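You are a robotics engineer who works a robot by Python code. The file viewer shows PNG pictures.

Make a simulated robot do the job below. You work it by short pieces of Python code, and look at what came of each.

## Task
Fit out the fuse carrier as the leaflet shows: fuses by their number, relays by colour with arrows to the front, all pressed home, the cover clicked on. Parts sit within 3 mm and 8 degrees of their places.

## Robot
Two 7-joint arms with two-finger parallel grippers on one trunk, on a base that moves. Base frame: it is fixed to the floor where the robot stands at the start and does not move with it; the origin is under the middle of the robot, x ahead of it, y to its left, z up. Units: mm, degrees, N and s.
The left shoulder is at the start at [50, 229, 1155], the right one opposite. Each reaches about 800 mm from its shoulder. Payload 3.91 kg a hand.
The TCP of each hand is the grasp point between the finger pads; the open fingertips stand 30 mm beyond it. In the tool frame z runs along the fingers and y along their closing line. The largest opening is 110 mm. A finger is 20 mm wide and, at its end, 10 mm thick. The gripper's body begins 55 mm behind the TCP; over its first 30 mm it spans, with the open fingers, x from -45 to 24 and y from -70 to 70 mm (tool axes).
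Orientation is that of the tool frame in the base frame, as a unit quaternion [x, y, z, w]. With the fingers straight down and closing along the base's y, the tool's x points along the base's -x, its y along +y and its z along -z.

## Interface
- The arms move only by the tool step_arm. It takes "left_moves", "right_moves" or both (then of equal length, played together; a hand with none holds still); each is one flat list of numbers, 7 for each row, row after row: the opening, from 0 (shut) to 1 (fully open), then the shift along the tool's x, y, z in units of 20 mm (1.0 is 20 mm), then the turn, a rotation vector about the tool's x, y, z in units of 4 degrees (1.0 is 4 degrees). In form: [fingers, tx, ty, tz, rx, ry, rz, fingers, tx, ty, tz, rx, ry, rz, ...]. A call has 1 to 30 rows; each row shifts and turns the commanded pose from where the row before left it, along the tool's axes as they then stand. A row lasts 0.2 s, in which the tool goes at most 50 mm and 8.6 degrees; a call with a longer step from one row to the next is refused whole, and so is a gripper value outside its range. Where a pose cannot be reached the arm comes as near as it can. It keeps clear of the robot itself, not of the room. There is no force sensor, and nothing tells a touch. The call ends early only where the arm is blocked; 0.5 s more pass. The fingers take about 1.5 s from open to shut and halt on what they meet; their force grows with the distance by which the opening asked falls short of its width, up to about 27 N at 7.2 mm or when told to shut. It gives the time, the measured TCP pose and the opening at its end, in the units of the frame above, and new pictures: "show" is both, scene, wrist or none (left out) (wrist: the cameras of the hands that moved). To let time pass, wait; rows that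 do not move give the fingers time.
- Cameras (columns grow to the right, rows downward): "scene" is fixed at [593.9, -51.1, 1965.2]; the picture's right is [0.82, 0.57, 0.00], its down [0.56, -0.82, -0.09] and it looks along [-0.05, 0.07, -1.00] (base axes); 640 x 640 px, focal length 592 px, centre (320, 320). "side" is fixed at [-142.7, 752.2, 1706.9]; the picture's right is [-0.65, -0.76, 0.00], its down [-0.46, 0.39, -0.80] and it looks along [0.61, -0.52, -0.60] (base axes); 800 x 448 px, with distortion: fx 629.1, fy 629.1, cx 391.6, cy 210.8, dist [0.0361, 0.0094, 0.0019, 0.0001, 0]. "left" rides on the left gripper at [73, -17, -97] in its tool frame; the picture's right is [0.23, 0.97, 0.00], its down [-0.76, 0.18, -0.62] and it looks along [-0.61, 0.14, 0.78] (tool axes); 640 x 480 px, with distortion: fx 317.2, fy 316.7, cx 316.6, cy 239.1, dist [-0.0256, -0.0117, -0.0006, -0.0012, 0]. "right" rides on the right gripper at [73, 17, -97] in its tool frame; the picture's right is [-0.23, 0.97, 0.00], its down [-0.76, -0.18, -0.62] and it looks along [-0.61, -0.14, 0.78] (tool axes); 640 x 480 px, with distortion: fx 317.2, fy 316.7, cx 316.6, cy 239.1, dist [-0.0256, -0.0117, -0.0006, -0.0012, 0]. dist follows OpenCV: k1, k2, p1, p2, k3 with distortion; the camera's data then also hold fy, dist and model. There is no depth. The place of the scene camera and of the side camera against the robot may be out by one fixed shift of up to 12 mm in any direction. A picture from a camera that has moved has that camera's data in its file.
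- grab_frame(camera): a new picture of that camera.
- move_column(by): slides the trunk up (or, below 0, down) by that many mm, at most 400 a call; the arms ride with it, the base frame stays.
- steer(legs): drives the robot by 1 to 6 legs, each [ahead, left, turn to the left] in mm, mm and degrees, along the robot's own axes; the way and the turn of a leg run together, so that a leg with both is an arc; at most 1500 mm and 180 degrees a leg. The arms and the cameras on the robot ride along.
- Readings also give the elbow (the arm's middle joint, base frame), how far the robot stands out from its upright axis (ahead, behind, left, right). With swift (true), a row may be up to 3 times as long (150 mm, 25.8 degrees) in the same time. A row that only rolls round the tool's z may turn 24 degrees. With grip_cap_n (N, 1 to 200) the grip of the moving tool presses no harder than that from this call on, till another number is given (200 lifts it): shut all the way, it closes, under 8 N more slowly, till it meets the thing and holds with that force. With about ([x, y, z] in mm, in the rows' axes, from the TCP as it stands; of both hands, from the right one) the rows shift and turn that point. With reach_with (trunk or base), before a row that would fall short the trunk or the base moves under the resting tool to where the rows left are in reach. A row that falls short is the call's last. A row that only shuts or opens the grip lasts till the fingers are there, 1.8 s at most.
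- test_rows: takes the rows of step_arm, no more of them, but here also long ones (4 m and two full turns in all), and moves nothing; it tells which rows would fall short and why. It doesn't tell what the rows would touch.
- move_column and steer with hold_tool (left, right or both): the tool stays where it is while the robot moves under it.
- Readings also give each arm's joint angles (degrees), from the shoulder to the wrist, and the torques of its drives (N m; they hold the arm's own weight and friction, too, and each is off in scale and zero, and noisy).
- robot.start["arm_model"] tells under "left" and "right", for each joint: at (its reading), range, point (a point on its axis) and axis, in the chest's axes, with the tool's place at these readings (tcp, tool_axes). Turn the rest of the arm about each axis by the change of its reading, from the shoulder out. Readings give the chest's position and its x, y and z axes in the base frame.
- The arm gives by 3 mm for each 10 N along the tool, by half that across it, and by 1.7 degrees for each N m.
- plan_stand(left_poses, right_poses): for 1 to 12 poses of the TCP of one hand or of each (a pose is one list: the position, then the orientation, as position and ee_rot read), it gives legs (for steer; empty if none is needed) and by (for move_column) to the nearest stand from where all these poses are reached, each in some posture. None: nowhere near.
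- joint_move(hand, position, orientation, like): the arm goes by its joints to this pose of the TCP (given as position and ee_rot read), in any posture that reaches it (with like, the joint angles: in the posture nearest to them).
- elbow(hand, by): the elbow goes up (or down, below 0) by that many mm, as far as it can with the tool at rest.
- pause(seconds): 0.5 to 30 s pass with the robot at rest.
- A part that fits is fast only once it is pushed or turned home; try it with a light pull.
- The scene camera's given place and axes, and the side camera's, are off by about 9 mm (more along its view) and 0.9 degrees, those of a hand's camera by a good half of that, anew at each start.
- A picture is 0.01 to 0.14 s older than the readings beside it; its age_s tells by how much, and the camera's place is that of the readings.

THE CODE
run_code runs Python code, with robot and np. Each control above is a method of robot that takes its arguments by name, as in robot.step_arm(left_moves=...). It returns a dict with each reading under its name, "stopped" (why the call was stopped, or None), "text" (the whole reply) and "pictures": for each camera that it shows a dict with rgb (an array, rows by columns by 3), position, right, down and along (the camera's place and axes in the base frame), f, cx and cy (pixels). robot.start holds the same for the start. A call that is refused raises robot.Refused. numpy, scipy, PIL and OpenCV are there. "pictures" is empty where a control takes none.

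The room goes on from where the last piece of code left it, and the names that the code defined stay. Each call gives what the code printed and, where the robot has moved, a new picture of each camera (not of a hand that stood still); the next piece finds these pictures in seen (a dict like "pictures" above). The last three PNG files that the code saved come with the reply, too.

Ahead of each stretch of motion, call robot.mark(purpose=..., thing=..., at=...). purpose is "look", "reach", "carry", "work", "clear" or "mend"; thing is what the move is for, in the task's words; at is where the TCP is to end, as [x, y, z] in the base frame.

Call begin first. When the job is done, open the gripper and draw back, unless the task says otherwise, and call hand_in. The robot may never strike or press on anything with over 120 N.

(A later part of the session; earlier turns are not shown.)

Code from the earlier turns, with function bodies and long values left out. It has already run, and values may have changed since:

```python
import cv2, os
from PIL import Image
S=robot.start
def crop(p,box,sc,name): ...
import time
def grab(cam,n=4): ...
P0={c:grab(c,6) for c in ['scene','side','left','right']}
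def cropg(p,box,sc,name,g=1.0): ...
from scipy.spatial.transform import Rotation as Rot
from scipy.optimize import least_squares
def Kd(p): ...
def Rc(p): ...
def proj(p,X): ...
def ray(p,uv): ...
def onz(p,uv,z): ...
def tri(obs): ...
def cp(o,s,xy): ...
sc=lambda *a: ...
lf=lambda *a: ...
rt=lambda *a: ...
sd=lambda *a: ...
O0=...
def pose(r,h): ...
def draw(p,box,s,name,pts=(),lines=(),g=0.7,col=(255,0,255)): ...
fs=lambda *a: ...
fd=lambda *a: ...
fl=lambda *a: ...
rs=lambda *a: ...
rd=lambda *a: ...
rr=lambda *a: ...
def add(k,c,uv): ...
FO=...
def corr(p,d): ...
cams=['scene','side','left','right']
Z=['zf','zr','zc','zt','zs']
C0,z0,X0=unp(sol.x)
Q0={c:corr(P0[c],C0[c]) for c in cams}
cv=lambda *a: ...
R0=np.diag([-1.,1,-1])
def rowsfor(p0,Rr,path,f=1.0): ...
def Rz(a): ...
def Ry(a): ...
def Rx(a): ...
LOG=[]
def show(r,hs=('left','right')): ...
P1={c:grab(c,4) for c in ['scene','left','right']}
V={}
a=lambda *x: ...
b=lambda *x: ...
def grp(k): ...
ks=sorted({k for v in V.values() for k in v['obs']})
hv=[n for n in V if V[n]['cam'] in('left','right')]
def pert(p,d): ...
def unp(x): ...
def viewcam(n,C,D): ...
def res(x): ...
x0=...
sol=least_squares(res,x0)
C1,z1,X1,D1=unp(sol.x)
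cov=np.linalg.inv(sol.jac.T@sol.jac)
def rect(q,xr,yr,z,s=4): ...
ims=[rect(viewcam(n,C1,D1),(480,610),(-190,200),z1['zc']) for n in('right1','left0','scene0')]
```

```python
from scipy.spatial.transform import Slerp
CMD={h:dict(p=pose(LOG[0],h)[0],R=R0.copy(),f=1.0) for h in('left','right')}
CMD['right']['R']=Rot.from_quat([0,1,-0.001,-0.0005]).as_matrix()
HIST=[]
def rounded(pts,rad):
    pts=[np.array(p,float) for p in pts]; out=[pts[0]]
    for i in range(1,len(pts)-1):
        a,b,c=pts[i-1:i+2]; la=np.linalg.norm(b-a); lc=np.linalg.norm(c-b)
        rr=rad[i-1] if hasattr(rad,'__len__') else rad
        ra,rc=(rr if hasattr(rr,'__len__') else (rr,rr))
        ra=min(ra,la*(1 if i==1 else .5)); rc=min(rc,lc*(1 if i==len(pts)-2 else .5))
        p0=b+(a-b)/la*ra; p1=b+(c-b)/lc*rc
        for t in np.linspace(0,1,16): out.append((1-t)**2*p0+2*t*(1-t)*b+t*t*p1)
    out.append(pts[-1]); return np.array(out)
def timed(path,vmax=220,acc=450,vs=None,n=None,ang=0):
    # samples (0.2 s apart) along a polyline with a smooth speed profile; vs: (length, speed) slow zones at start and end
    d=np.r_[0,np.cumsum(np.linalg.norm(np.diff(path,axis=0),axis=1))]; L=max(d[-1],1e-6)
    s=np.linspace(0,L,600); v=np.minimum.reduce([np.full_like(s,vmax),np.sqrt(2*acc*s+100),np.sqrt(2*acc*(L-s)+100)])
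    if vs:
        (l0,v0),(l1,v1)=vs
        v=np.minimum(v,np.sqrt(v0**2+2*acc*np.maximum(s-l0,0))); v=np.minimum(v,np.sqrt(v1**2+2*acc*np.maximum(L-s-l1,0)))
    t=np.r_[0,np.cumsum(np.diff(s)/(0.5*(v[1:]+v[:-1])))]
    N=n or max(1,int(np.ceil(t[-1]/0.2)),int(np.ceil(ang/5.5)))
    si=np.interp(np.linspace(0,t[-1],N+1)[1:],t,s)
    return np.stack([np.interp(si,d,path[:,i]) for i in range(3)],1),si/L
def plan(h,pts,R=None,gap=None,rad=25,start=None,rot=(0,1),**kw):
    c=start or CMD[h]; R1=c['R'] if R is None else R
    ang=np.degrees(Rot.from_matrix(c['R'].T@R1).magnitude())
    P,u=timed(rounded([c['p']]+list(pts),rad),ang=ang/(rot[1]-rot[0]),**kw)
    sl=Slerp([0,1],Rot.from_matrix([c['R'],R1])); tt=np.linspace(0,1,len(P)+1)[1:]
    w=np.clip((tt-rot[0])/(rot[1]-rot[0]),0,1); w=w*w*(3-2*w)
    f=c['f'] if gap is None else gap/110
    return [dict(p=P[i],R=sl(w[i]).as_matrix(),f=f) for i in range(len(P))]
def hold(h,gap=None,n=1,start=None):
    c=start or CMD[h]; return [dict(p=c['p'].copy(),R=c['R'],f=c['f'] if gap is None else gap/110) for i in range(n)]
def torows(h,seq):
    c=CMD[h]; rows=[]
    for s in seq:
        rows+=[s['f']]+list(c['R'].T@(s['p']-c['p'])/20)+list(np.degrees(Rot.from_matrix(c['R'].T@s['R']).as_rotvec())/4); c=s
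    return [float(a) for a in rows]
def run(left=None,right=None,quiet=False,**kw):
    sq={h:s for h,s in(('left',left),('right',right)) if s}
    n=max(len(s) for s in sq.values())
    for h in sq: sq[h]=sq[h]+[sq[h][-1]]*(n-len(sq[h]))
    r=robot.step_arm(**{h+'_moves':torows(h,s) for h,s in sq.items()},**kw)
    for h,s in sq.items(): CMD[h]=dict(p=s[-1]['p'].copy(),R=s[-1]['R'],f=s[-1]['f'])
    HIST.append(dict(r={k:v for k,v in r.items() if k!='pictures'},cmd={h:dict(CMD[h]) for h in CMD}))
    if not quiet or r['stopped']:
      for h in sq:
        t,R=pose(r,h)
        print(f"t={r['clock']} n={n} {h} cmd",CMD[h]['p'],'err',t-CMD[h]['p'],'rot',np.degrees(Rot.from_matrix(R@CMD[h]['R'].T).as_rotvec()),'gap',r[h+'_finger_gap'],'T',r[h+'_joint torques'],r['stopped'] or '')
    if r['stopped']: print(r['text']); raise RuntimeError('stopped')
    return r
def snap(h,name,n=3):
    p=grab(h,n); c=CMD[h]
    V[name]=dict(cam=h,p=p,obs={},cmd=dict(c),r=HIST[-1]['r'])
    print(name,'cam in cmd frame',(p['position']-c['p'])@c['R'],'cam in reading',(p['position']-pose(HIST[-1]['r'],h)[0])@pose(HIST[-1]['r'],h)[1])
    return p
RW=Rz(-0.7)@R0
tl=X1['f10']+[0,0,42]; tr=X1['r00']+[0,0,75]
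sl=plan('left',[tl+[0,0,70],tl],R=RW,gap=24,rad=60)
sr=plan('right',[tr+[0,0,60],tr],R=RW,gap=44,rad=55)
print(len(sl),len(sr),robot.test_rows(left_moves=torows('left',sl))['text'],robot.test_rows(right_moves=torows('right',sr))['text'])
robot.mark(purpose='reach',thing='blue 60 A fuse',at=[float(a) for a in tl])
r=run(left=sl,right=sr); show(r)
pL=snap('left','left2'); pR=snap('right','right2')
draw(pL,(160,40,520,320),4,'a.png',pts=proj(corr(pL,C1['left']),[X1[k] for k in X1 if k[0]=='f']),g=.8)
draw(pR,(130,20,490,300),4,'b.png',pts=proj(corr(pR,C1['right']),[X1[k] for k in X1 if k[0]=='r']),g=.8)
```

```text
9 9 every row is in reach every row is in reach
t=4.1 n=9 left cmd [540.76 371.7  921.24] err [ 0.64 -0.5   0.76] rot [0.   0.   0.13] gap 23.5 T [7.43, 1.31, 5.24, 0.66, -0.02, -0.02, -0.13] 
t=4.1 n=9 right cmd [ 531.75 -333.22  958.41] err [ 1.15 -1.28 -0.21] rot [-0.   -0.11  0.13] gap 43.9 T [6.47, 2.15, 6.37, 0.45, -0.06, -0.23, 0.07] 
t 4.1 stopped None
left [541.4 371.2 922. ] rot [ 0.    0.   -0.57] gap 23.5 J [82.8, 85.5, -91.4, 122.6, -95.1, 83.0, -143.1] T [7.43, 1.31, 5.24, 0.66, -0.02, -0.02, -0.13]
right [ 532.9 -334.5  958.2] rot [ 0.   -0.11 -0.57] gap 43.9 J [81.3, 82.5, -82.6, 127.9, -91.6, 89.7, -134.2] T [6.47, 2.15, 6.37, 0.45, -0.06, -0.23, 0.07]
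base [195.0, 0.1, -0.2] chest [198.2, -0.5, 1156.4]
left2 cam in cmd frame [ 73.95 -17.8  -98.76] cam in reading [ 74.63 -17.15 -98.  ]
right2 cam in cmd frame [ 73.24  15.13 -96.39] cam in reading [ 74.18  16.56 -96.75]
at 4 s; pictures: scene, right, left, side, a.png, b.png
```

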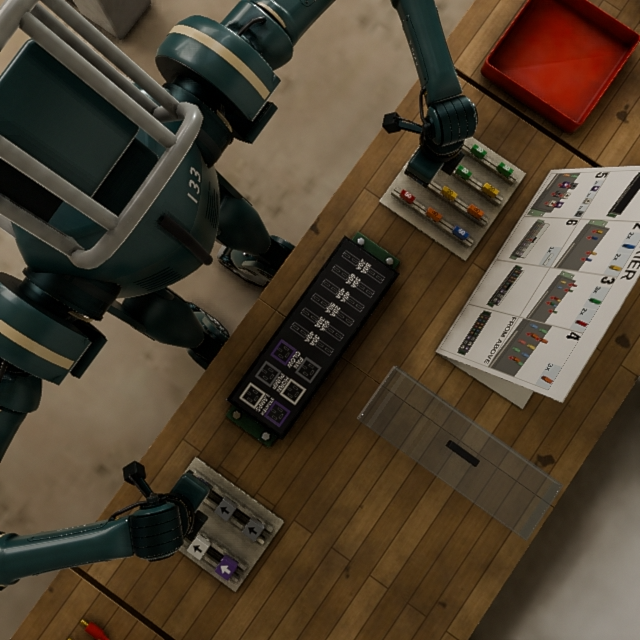

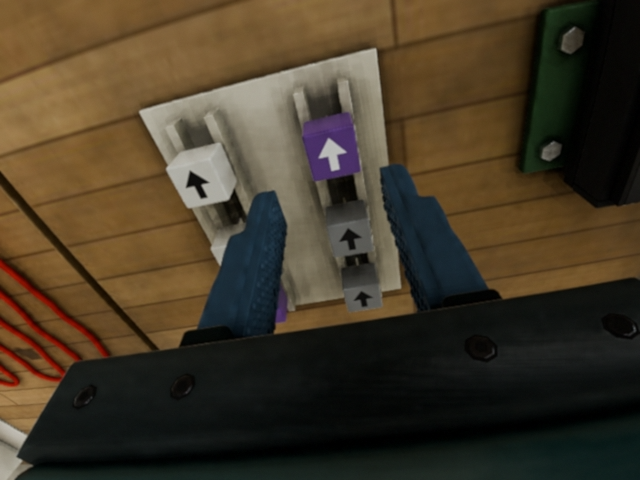

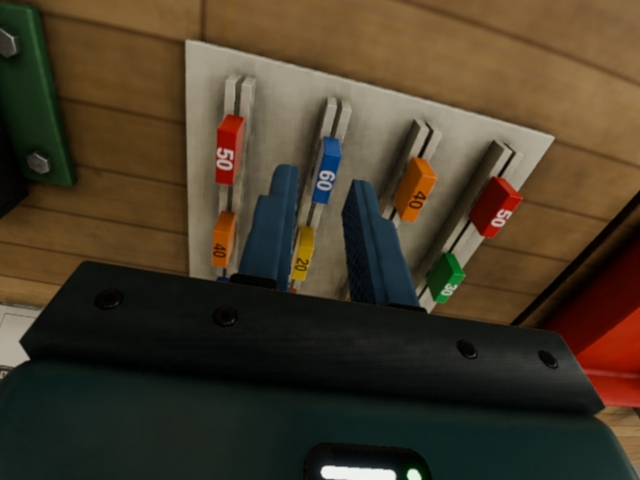

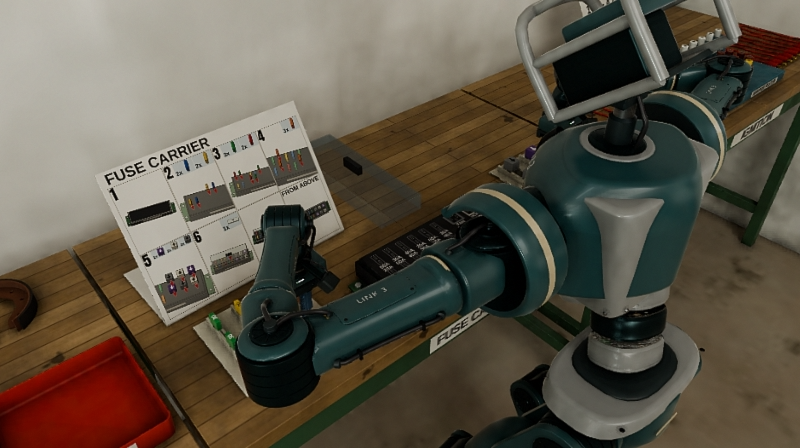

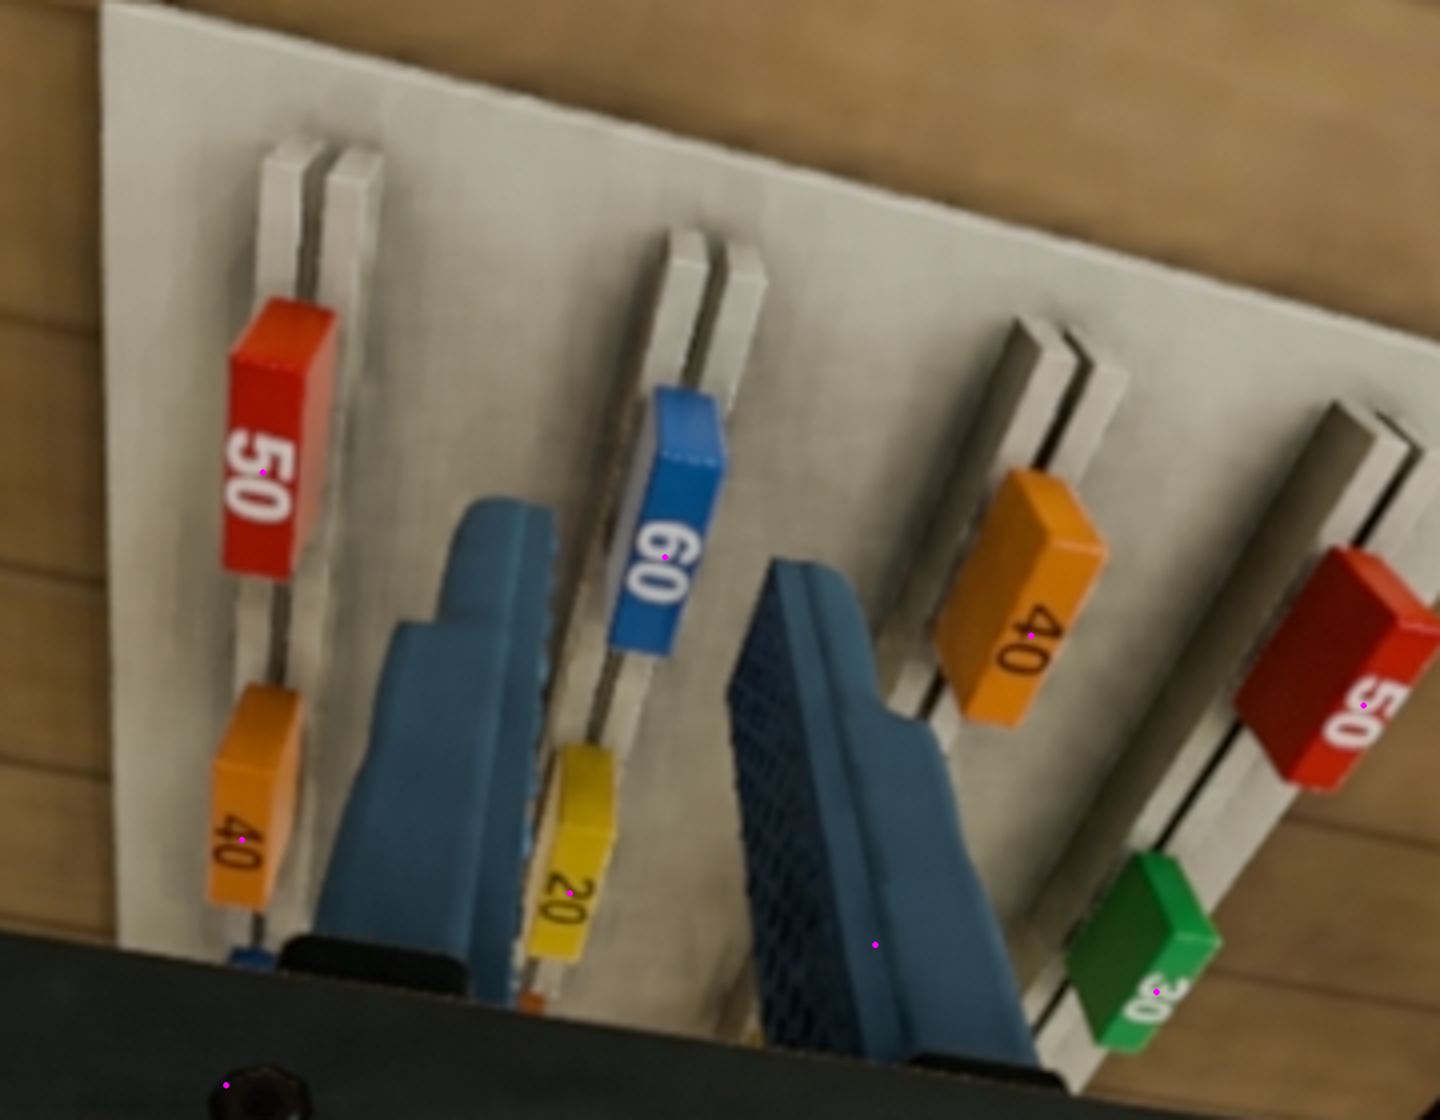

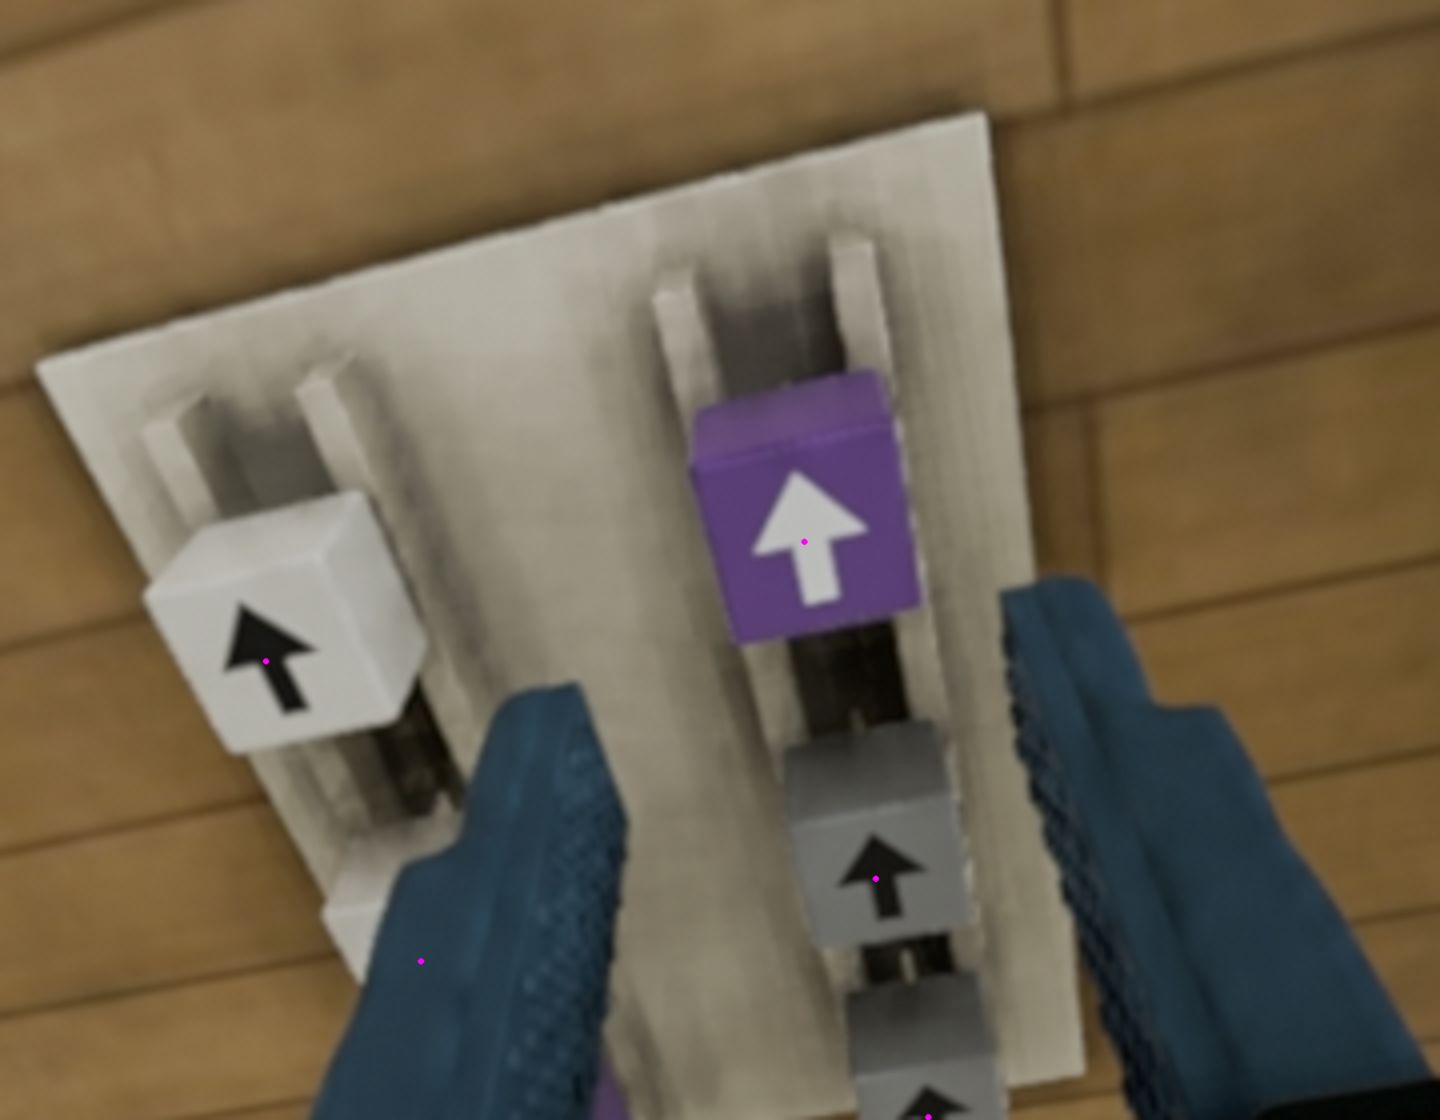

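```python
a=lambda *x:cp((160,40),4,x); b=lambda *x:cp((130,20),4,x)
def boxobs(f,name,**k): return {name+'.'+c:f(*uv) for c,uv in k.items()}
o={}
o.update(boxobs(a,'f00',tNR=(229,358),tNL=(305,368),tFL=(291,580),tFR=(221,573),bNR=(272,298),bNL=(338,311)))
o.update(boxobs(a,'f10',tNR=(653,454),tNL=(725,465),tFL=(670,658),tFR=(608,650),bNR=(655,386),bNL=(716,394)))
o.update(boxobs(a,'f20',tNR=(1047,540),tNL=(1110,548),tFL=(1016,727),tFR=(963,720),bNR=(1010,469),bNL=(1060,476),bFR=(936,640)))
o.update(boxobs(a,'f30',tNR=(1400,617),tFL=(1331,792),tFR=(1285,785),bNR=(1331,548),bNL=(1375,553),bFR=(1233,708)))
o.update(boxobs(a,'f01',tNR=(213,760),tNL=(273,767),tFL=(262,909),tFR=(207,903),bNR=(248,685),bNL=(303,690)))
o.update(boxobs(a,'f11',tNR=(557,826),tNL=(614,832),tFL=(578,960),tFR=(527,955),bNR=(564,744),bNL=(614,748)))
o.update(boxobs(a,'f31',tNR=(1177,935),tNL=(1222,939),tFL=(1138,1052),tFR=(1096,1048),bNR=(1135,851),bNL=(1172,855),bFR=(1068,962)))
o['tNR']=a(101,3); o['tNL']=np.array([554.5,137.0]); o['sLB']=np.array([38.5,162.5])
V['left2']['obs']=o
o={}
o.update(boxobs(b,'r00',tNR=(689,465),tNL=(895,424),tFL=(921,606),tFR=(736,645),bNR=(697,410),bNL=(879,369)))
o.update(boxobs(b,'r10',tNR=(143,597),tNL=(323,558),tFL=(398,722),tFR=(235,755),bNR=(203,526),bNL=(362,490),bFL=(428,645)))
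o.update(boxobs(b,'r01',tNR=(787,822),tNL=(953,795),tFL=(970,925),tFR=(818,948),bNR=(783,745),bNL=(934,720)))
o.update(uNL=b(986,113),uNR=b(35,367),uFL=b(1085,1072))
V['right2']['obs']=o
FO['left']+=[((10,-11.9,30),a(553,508)),((10,11.9,30),a(774,559)),((-10,11.9,30),a(727,690))]
FO['right']+=[((10,-22,30),b(579,683)),((-10,-22,30),b(628,822)),((10,22,30),b(1001,593))]
# nominal mounts
def nominal(h):
    s=1 if h=='left' else -1
    Ms=[pose(r_,h)[1].T@Rc(PP[h]) for r_,PP in((S,P0),(LOG[0],P1))]
    return np.array([73.,-17.1*s,-97.]),Rot.from_matrix(Ms).mean().as_matrix()
NOM={h:nominal(h) for h in('left','right')}
for h in NOM:
    for n,r_,PP in((h+'0',S,P0),(h+'1',LOG[0],P1)):
        t,R=pose(r_,h); R2=Rc(PP[h])@NOM[h][1].T
        V[n]['cmd']=dict(p=0.5*(t+PP[h]['position']-R2@NOM[h][0]),R=Rot.from_matrix([R,R2]).mean().as_matrix()); V[n]['sig']=[.8,.8,.8,.12,.12,.12]
def mount(h,d): return NOM[h][0]+NOM[h][1]@d[:3],NOM[h][1]@Rot.from_rotvec(np.radians(d[3:6])).as_matrix()
def handcam(h,t,R,d,rgb=None):
    mt,mR=mount(h,d); q=dict(P0[h]); q['position']=t+R@mt; q['right'],q['down'],q['along']=(R@mR).T
    if rgb is not None: q['rgb']=rgb
    return q
class Par:
    def __init__(s): s.v={}; s.prior={}
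    def add(s,k,val,sig=None,mean=None):
        if k not in s.v: s.v[k]=np.atleast_1d(np.array(val,float))
        if sig is not None: s.prior[k]=(np.atleast_1d(np.array(val if mean is None else mean,float)),np.array(sig,float))
    def pack(s): return np.concatenate(list(s.v.values()))
    def un(s,x):
        o=0;d={}
        for k,v in s.v.items(): d[k]=x[o:o+len(v)]; o+=len(v)
        return d
PR=Par()
for c in cams: PR.add(c,C1[c],[10,10,14,.7,.7,.7] if c in('scene','side') else [4,4,6,.45,.45,.45],np.zeros(6))
for k in Z: PR.add(k,z1[k])
PR.add('car',[545.5,8,-0.7]); PR.add('cdim',[27.25,32,-8,-57,47],[.5,.2,2,2,.3])
PR.add('fdim',[29.2,8.9,21.6],[1,1,3]); PR.add('rdim',[28,28,25],[2,2,3]); PR.add('fyaw',-0.7); PR.add('ryaw',-0.7); PR.add('fw',10,0.3)
for k in X1:
    if k[0] in 'frstu': PR.add(k,X1[k][:2])
def carpt(d,u,v,z=0): return np.r_[d['car'][:2],d['zc'][0]]+Rz(d['car'][2])@np.array([u,v,z])
def point(d,k):
    if k[0] in 'SR':
        cd=d['cdim']; u=cd[0]*(1 if k[2]=='B' else -1); i=int(k[1])
        return carpt(d,u,-8+cd[1]*(5-i) if k[0]=='S' else cd[3]-cd[4]*i)
    if '.' in k:
        n,c=k.split('.'); dim=d[n[0]+'dim']
        return np.r_[d[n],d[grp(n)][0]]+Rz(d[n[0]+'yaw'][0])@np.array([dim[0]/2*(1 if c[1]=='F' else -1),dim[1]/2*(1 if c[2]=='L' else -1),0 if c[0]=='t' else -dim[2]])
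    return np.r_[d[k],d[grp(k)][0]]
def toolpose(d,n):
    v=V[n]; e=d['e'+n].copy()
    if 'sig' not in v or v.get('biased'): e=e+d['b'+v['cam']]
    return v['cmd']['p']+e[:3],Rot.from_rotvec(np.radians(e[3:])).as_matrix()@v['cmd']['R']
def vcam(d,n):
    v=V[n]
    if v['cam'] in('scene','side'): return corr(v['p'],d[v['cam']])
    return handcam(v['cam'],*toolpose(d,n),d[v['cam']],v['p']['rgb'])
for h in NOM: PR.add('b'+h,np.zeros(6),[1,1,1,.15,.15,.15])
def solveBA(verbose=True):
    global D
    use=[n for n,v in V.items() if v['obs']]
    for n in use:
        if V[n]['cam'] in NOM: PR.add('e'+n,np.zeros(6),V[n].get('sig',[.35,.35,.35,.08,.08,.08]))
    def res(x):
        d=PR.un(x); r=[]; pc={}
        for n in use:
            v=V[n]; kk=list(v['obs'])
            for k in kk:
                if k not in pc: pc[k]=point(d,k)
            r.append(((proj(vcam(d,n),[pc[k] for k in kk])-np.array([v['obs'][k] for k in kk]))/v.get('px',0.4)).ravel())
        for h in FO:
            q=handcam(h,np.zeros(3),np.eye(3),d[h]); X=np.array([x for x,_ in FO[h]])*[d['fw'][0]/10,1,1]
            r.append(((proj(q,X)-np.array([u for _,u in FO[h]]))/0.5).ravel())
        for k,(m,s) in PR.prior.items(): r.append((d[k]-m)/s)
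        return np.concatenate(r)
    sol=least_squares(res,PR.pack(),loss='soft_l1',f_scale=2); D=PR.un(sol.x); PR.v={k:v.copy() for k,v in D.items()}
    sd=PR.un(np.sqrt(np.diag(np.linalg.pinv(sol.jac.T@sol.jac))))
    print('rms',np.sqrt(np.mean(sol.fun**2)))
    if verbose:
        for k in D: print(k,D[k],'+-',sd[k])
    return sd
t=time.time(); sd=solveBA(); print(time.time()-t)
for h in FO:
    q=handcam(h,np.zeros(3),np.eye(3),D[h]); print(h,(proj(q,np.array([x for x,_ in FO[h]])*[D['fw'][0]/10,1,1])-np.array([u for _,u in FO[h]])).T)
t,R=toolpose(D,'left2'); print('fuse in tool',R.T@(point(D,'f10')-t))
t,R=toolpose(D,'right2'); print('relay in tool',R.T@(point(D,'r00')-t))
```

```text
rms 0.930161408372994
scene [-1.37  1.15 17.35  0.51  0.37 -0.37] +- [4.07 3.69 1.54 0.2  0.22 0.08]
side [ 3.98 -0.19 -3.47  0.38  0.38  0.37] +- [3.32 3.81 2.62 0.17 0.14 0.11]
left [-2.12  0.78 -1.78 -0.52  0.09 -0.13] +- [0.38 0.38 0.32 0.14 0.13 0.09]
right [-6.01 -1.27  9.15  0.63  0.03  0.06] +- [0.34 0.35 0.31 0.14 0.12 0.09]
zf [877.99] +- [0.8]
zr [882.71] +- [0.82]
zc [891.55] +- [0.76]
zt [840.46] +- [0.84]
zs [849.39] +- [0.92]
car [546.74   9.17  -0.6 ] +- [0.58 0.5  0.09]
cdim [ 27.37  32.05  -8.   -57.28  47.03] +- [0.09 0.07 2.   0.23 0.15]
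fdim [28.4   8.13 20.55] +- [0.14 0.09 0.18]
rdim [26.94 26.85 24.06] +- [0.19 0.17 0.34]
fyaw [0.33] +- [0.21]
ryaw [-1.64] +- [0.25]
fw [9.45] +- [0.08]
f00 [540.37 323.56] +- [0.7  0.64]
f01 [600.15 322.67] +- [0.79 0.67]
f02 [660.65 321.74] +- [0.92 0.76]
f10 [540.97 373.47] +- [0.74 0.72]
f11 [600.69 372.73] +- [0.82 0.74]
f12 [660.61 371.56] +- [0.95 0.83]
f20 [541.29 423.51] +- [0.78 0.83]
f21 [601.16 422.91] +- [0.89 0.89]
f22 [660.79 421.89] +- [1.01 0.93]
f30 [541.79 473.54] +- [0.83 0.96]
f31 [601.64 472.84] +- [0.91 0.98]
f32 [661.14 472.25] +- [1.03 1.03]
r00 [ 532.41 -331.86] +- [0.76 0.88]
r01 [ 592.1  -332.85] +- [0.87 0.9 ]
r02 [ 652.54 -333.55] +- [1.05 1.04]
r10 [ 531.4  -411.42] +- [0.83 1.1 ]
r11 [ 591.37 -412.65] +- [0.98 1.17]
r12 [ 651.41 -413.36] +- [1.07 1.18]
sLB [581.31 207.23] +- [0.76 0.63]
sLF [514.75 207.54] +- [0.78 0.67]
sRB [ 577.39 -191.66] +- [0.84 0.74]
sRF [ 511.05 -190.62] +- [0.74 0.71]
tFL [701.   501.51] +- [1.19 1.17]
tFR [699.59 292.12] +- [1.04 0.78]
tNL [502.15 504.14] +- [0.89 1.06]
tNR [500.48 293.48] +- [0.72 0.66]
uFL [ 693.91 -299.19] +- [1.11 0.95]
uFR [ 691.77 -448.75] +- [1.32 1.43]
uNL [ 493.44 -295.79] +- [0.77 0.85]
uNR [ 491.63 -447.04] +- [0.88 1.23]
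bleft [-1.01 -0.51  0.79 -0.1   0.01  0.03] +- [0.73 0.7  0.65 0.12 0.13 0.1 ]
bright [ 0.56 -1.36  0.32 -0.    0.02  0.03] +- [0.72 0.87 0.65 0.13 0.13 0.11]
eleft0 [-0.85 -0.05  0.55  0.12 -0.02  0.  ] +- [0.65 0.6  0.62 0.1  0.1  0.08]
eright0 [ 0.59  0.62 -0.01 -0.01  0.01 -0.03] +- [0.63 0.64 0.61 0.09 0.1  0.09]
eright1 [ 0.09  0.06 -0.06  0.12 -0.02 -0.15] +- [0.57 0.55 0.5  0.09 0.1  0.09]
eleft1 [ 0.37  0.49 -1.45  0.01  0.01 -0.06] +- [0.62 0.61 0.68 0.1  0.1  0.08]
eleft2 [-0.11 -0.06  0.09 -0.03  0.    0.01] +- [0.35 0.34 0.34 0.08 0.08 0.07]
eright2 [ 0.07 -0.14  0.04 -0.    0.01  0.01] +- [0.34 0.35 0.34 0.08 0.08 0.08]
12.71327018737793
left [[ 0.27 -0.37  0.41 -0.1   2.74 -1.   -0.7 ]
 [ 0.06  0.19 -0.45  0.12  0.87 -0.77  0.13]]
right [[-1.33  0.3   0.52 -0.26  0.49  0.93 -1.45]
 [ 0.23 -0.21 -0.11 -1.9  -0.02  0.53  0.4 ]]
fuse in tool [-1.32  2.45 44.13]
relay in tool [-0.03  2.87 76.05]
at 4 s; pictures: none, as the robot has not moved
```

```python
def onplane(q,uv,n,c):
    v=ray(q,uv); n=np.array(n,float); t=(c-q['position']@n)/(v@n); return q['position']+v*t[:,None]
qL=handcam('left',np.zeros(3),np.eye(3),D['left']); qR=handcam('right',np.zeros(3),np.eye(3),D['right'])
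print(onplane(qL,[a(553,508),a(522,502),a(480,503),a(440,622),a(398,625),a(360,775),a(315,925),a(774,559),a(805,562),a(840,575),a(888,708),a(928,725),a(970,865)],[1,0,0],9.7))
print(onplane(qR,[b(1001,593),b(1100,585),b(1155,703),b(1222,708),b(1293,850),b(579,683),b(505,697),b(455,845),b(405,870)],[1,0,0],9.7))
draw(pL,(260,150,390,260),10,'a.png',g=.6)
```

```text
[[  9.7  -13.17  29.76]
 [  9.7  -16.63  29.6 ]
 [  9.7  -21.06  27.26]
 [  9.7  -22.41   2.09]
 [  9.7  -26.02   0.19]
 [  9.7  -25.79 -21.85]
 [  9.7  -26.08 -38.31]
 [  9.7   12.2   28.96]
 [  9.7   15.97  29.87]
 [  9.7   19.98  28.54]
 [  9.7   21.44   2.75]
 [  9.7   25.29   1.15]
 [  9.7   25.16 -19.19]]
[[  9.7   22.55  29.59]
 [  9.7   31.89  26.87]
 [  9.7   31.43   3.96]
 [  9.7   36.19   1.26]
 [  9.7   35.44 -18.1 ]
 [  9.7  -22.09  29.59]
 [  9.7  -30.43  30.02]
 [  9.7  -31.04   3.47]
 [  9.7  -35.34   1.04]]
at 4 s; pictures: a.png
```

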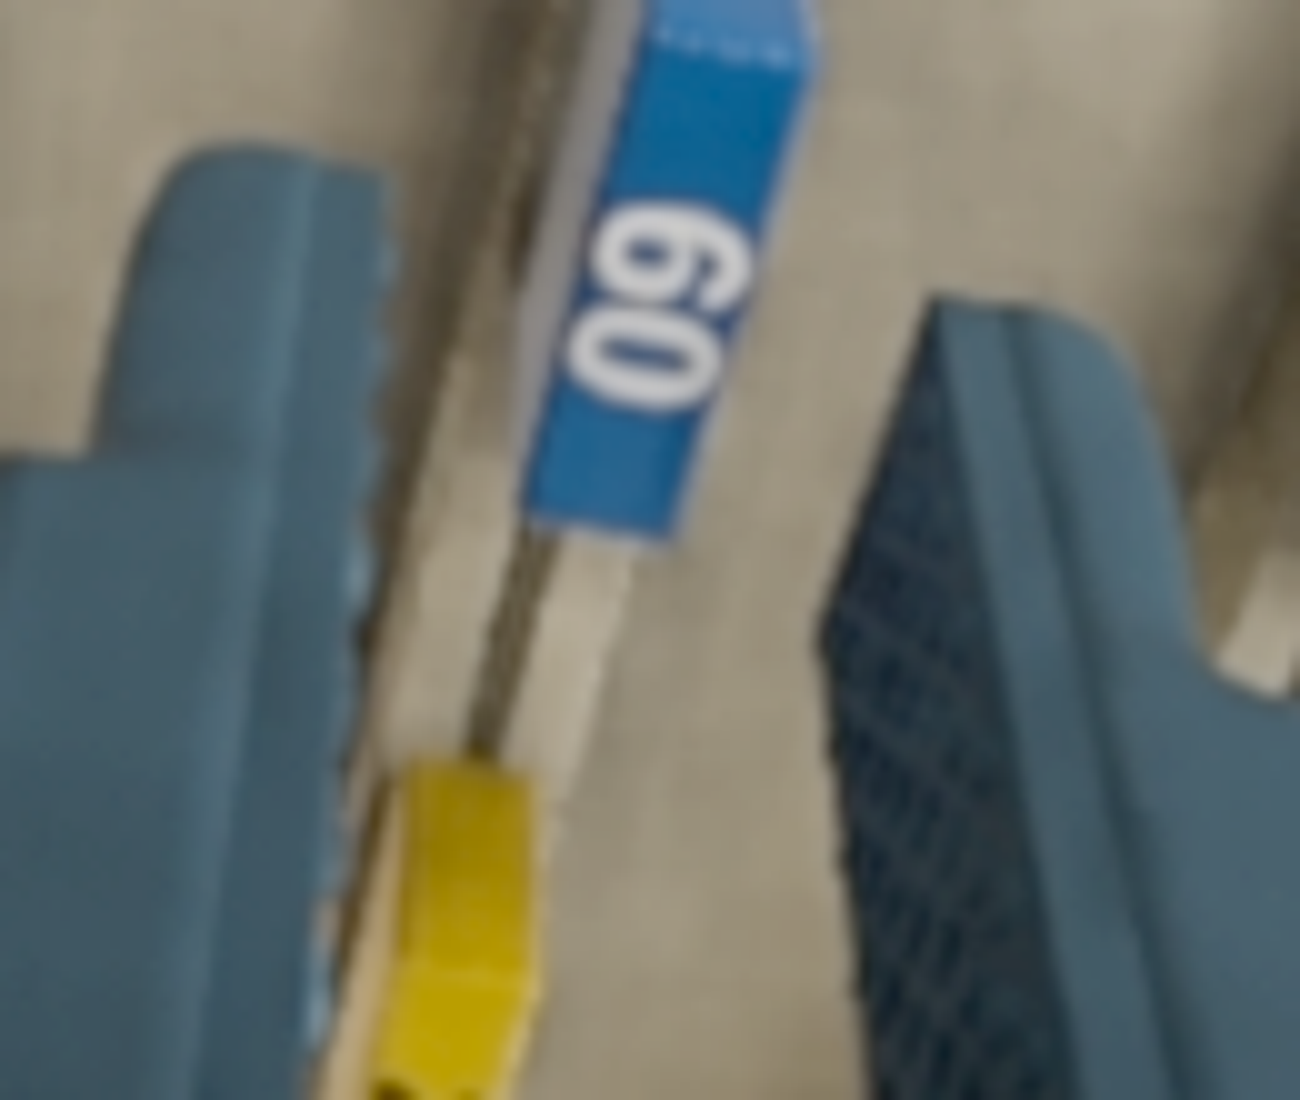

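```python
FO['left']=[((x[0],x[1]+np.sign(x[1])*0.55,x[2]),u) for x,u in FO['left']]+[((10,-25.7,0.8),a(398,625)),((10,25.7,0.8),a(928,725)),((10,-16.3,29.8),a(522,502)),((10,16.3,29.8),a(805,562))]
FO['right']=[((x[0],x[1]+np.sign(x[1])*0.4,x[2]),u) for x,u in FO['right']]+[((10,35.7,1.1),b(1222,708)),((10,-35.7,1.1),b(405,870))]
sd=solveBA(False)
for h in FO:
    q=handcam(h,np.zeros(3),np.eye(3),D[h]); print(h,D[h],D['b'+h]); print((proj(q,np.array([x for x,_ in FO[h]])*[D['fw'][0]/10,1,1])-np.array([u for _,u in FO[h]])).T)
t,R=toolpose(D,'left2'); ft=R.T@(point(D,'f10')-t); print('fuse in tool',ft)
want=np.array([0,0,17.])   # fuse top 13 mm above the tips
g=CMD['left']['p']+CMD['left']['R']@(ft-want); print(g)
robot.mark(purpose='reach',thing='blue 60 A fuse',at=[float(x) for x in g])
s=plan('left',[g+[0,0,16],g],rad=8,vmax=80)
r=run(left=s)
p=snap('left','left3')
r=run(left=hold('left',gap=0))
p2=snap('left','left4')
draw(p,(240,110,420,260),7,'a.png',g=.8); draw(p2,(240,110,420,260),7,'b.png',g=.8)
```

```text
rms 0.9117135719703277
left [-1.72  1.04 -3.03 -0.52  0.   -0.09] [-0.85 -0.59  0.67 -0.08  0.01  0.05]
[[-0.41 -0.94  0.24 -0.25  1.26 -0.51 -0.21  1.05 -0.29  0.47 -0.19]
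 [-0.06  0.15 -0.69 -0.02  0.48 -0.78  0.17 -0.55  0.48  0.36  0.41]]
right [-6.34 -0.93  8.37  0.71  0.09  0.09] [ 0.31 -1.17  0.35 -0.01  0.02  0.02]
[[-1.29  0.41  0.96  0.14  0.16  0.67 -0.49 -1.69  0.38]
 [ 0.14 -0.1  -0.42 -2.   -0.07  0.66  0.02  0.61 -0.03]]
fuse in tool [-0.7   2.48 42.96]
[541.49 374.17 895.28]
t=5.0 n=3 left cmd [541.49 374.17 895.28] err [-0.79  0.43  1.42] rot [0.   0.   0.13] gap 23.5 T [7.59, 1.37, 5.28, 0.78, -0.1, -0.09, -0.09] 
left3 cam in cmd frame [ 73.9  -16.08 -97.42] cam in reading [ 73.14 -16.33 -96.  ]
t=5.8 n=1 left cmd [541.49 374.17 895.28] err [-0.09 -0.57  1.62] rot [-0.11  0.    0.13] gap 7.9 T [7.36, 2.78, 5.05, -0.27, -0.32, 0.2, -0.19] 
left4 cam in cmd frame [ 72.99 -17.36 -96.62] cam in reading [ 72.94 -16.82 -94.97]
at 6 s; pictures: scene, left, side, a.png, b.png
```

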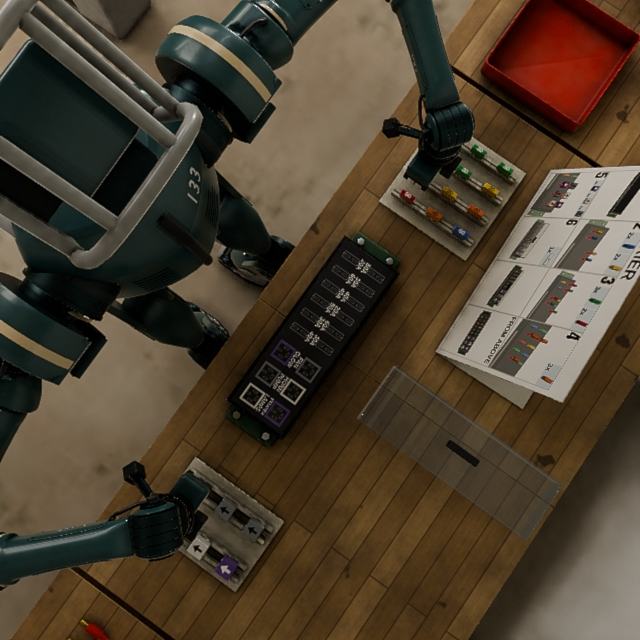

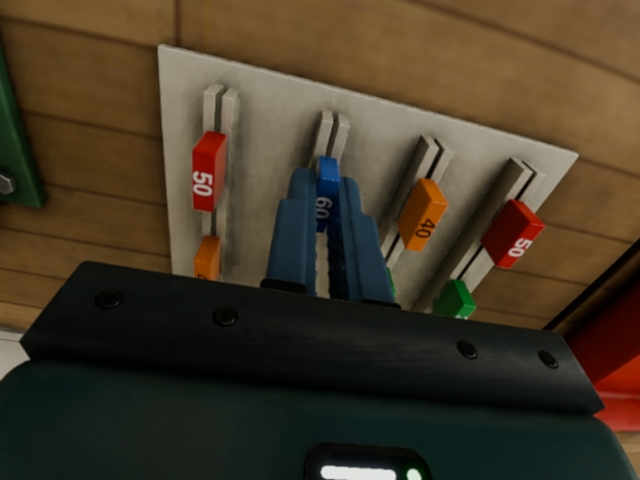

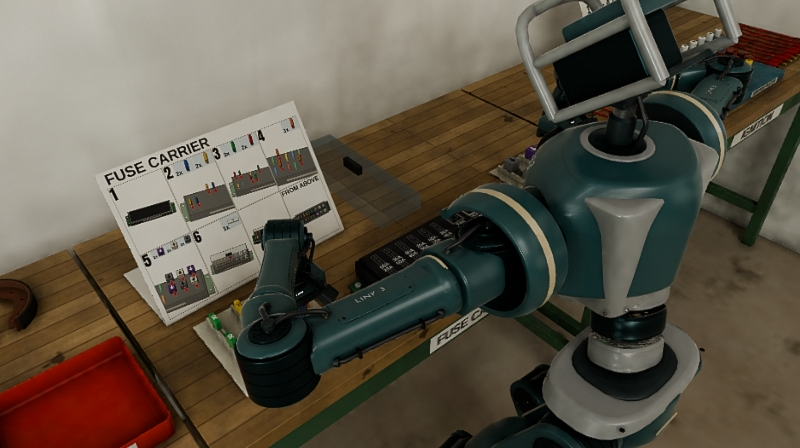

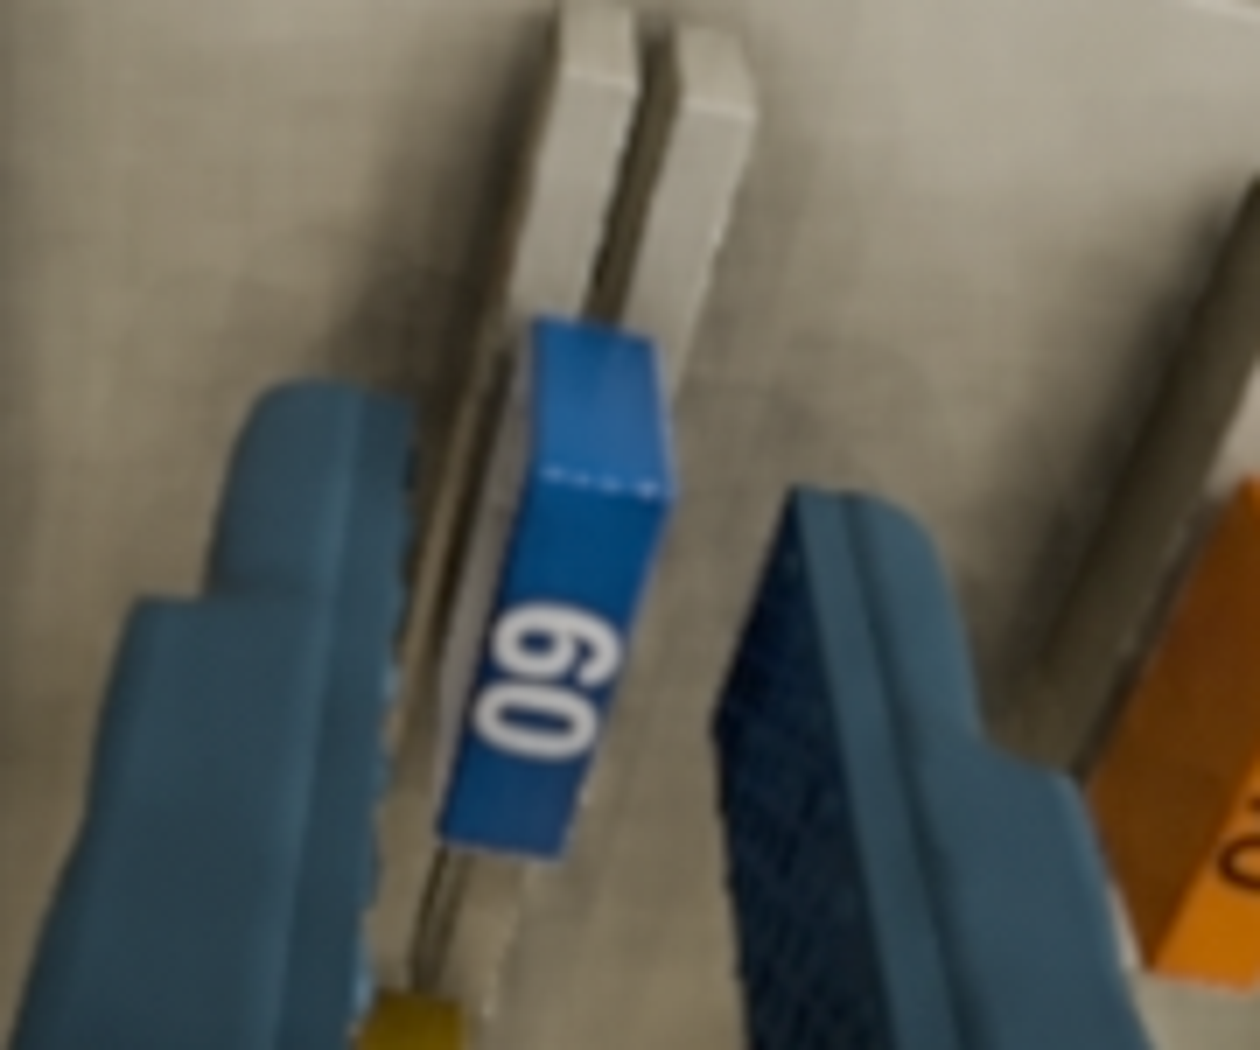

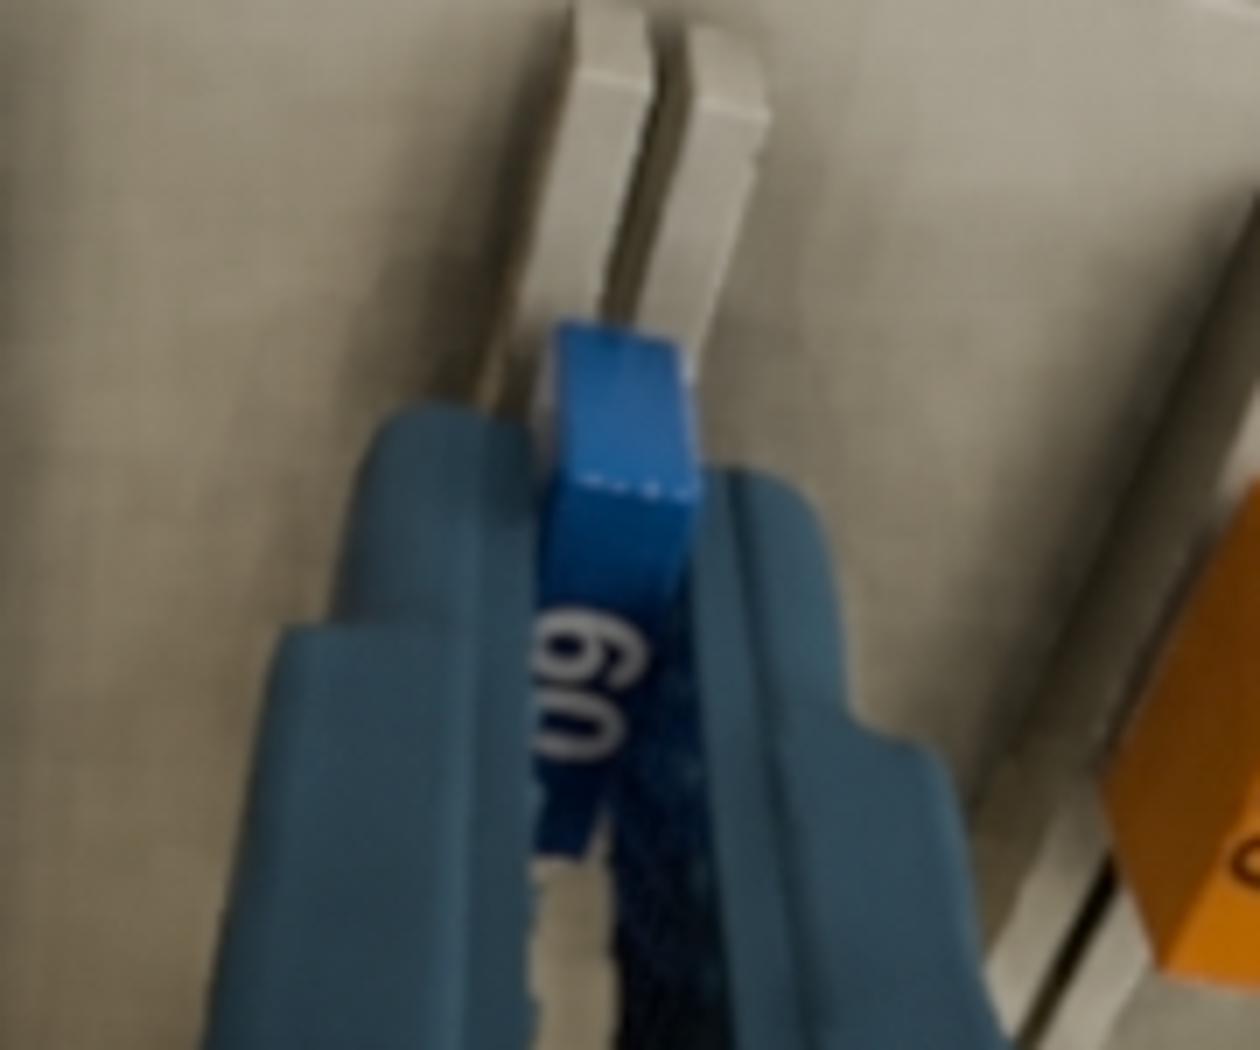

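```python
a3=lambda *x:cp((240,110),7,x)
qL=handcam('left',np.zeros(3),np.eye(3),D['left'])
def corner(c,dim): return np.array([dim[0]/2*(-1 if c[1]=='F' else 1),dim[1]/2*(1 if c[2]=='L' else -1),0 if c[0]=='t' else dim[2]])
def fit_in_tool(q,obs,dim,x0=(0,0,17)):
    f=lambda x:np.r_[(proj(q,[x[:3]+Rot.from_rotvec(np.radians(x[3:])).as_matrix()@corner(c,dim) for c in obs])-np.array(list(obs.values()))).ravel()/0.4,x[3:]/[1,1,1],(x[2]-x0[2])/1.0]
    s=least_squares(f,np.r_[x0,0,0,0]); return s.x,np.sqrt(np.mean(s.fun**2))
o3=dict(tNR=a3(530,468),tNL=a3(675,490),tFL=a3(562,859),tFR=a3(436,838),bNR=a3(533,314),bNL=a3(655,339))
o4=dict(tNR=a3(556,473),tNL=a3(700,496),tFL=a3(588,860),bNR=a3(557,319),bNL=a3(680,343))
print(fit_in_tool(qL,o3,D['fdim']),fit_in_tool(qL,o4,D['fdim']))
print(onplane(qL,[a3(413,400),a3(135,601),a3(795,487),a3(1070,775),a3(540,425),a3(283,628),a3(935,750)],[1,0,0],9.7))
draw(V['left3']['p'],(140,30,600,330),3.2,'a.png',pts=proj(handcam('left',CMD['left']['p']+D['bleft'][:3],CMD['left']['R'],D['left']),[point(D,k+'.'+c) for k in ('f00','f10','f20','f30','f01') for c in('tNR','tNL','tFL','tFR','bNR','bNL')]+[point(D,k) for k in('tNR','tNL')]),g=.8,col=(0,255,255))
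```

```text
(array([-0.37, -1.53, 16.86,  0.48,  0.57, -0.27]), np.float64(0.8932039665050903)) (array([-0.57,  0.29, 17.32,  0.33,  0.81, -1.01]), np.float64(0.8552635616375885))
[[  9.7  -12.71  29.91]
 [  9.7  -26.11   0.29]
 [  9.7   12.61  29.22]
 [  9.7   26.25   1.46]
 [  9.7   -4.41  30.22]
 [  9.7  -18.3    0.51]
 [  9.7   18.2    1.25]]
at 6 s; pictures: a.png
```

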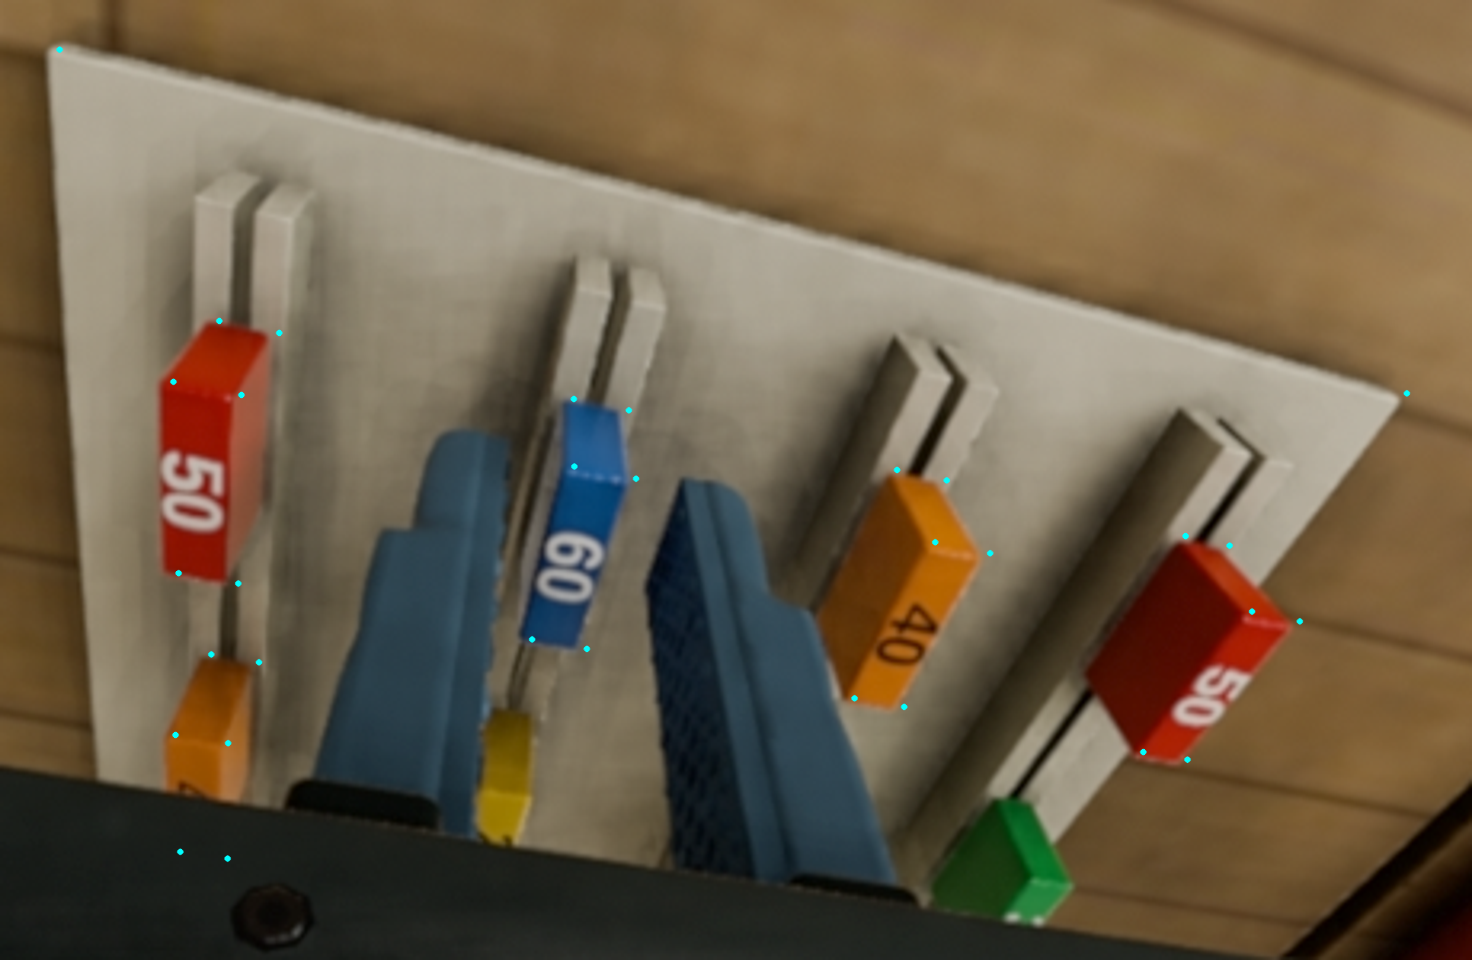

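```python
BL=np.array([-0.5,-0.3,0.9])   # actual minus commanded, so far
def slot(k): return point(D,k)
FUSE_IN=np.array([-0.5,0.2,17.3])
def over(k,zt):   # command that puts the held fuse over slot k with TCP zt above the carrier top
    p=slot(k)-RW@(FUSE_IN*[1,1,0])-BL; p[2]+=zt; return p
h=over('S1F',59); c=CMD['left']['p']
s=plan('left',[[c[0],c[1],975],[h[0],h[1],975],h],rad=[(50,60),(50,18)],vs=((15,90),(0,60)))
robot.mark(purpose='carry',thing='blue 60 A fuse',at=[float(x) for x in h-[0,0,21]])
r=run(left=s)
p=snap('left','left5')
q=handcam('left',CMD['left']['p']+BL,CMD['left']['R'],D['left'])
draw(p,(200,40,460,260),5.5,'a.png',pts=proj(q,[slot(f'S{i}{b}') for i in range(6) for b in 'FB']),g=.7,col=(0,255,255))
```

```text
t=8.2 n=10 left cmd [520.05 129.72 950.66] err [ 0.75  2.18 -1.96] rot [0.   0.   0.24] gap 7.9 T [11.21, 0.39, 4.87, 0.68, -0.04, -0.09, -0.15] 
left5 cam in cmd frame [ 74.18 -13.82 -94.04] cam in reading [ 74.98 -15.7  -96.  ]
at 8 s; pictures: scene, left, side, a.png
```

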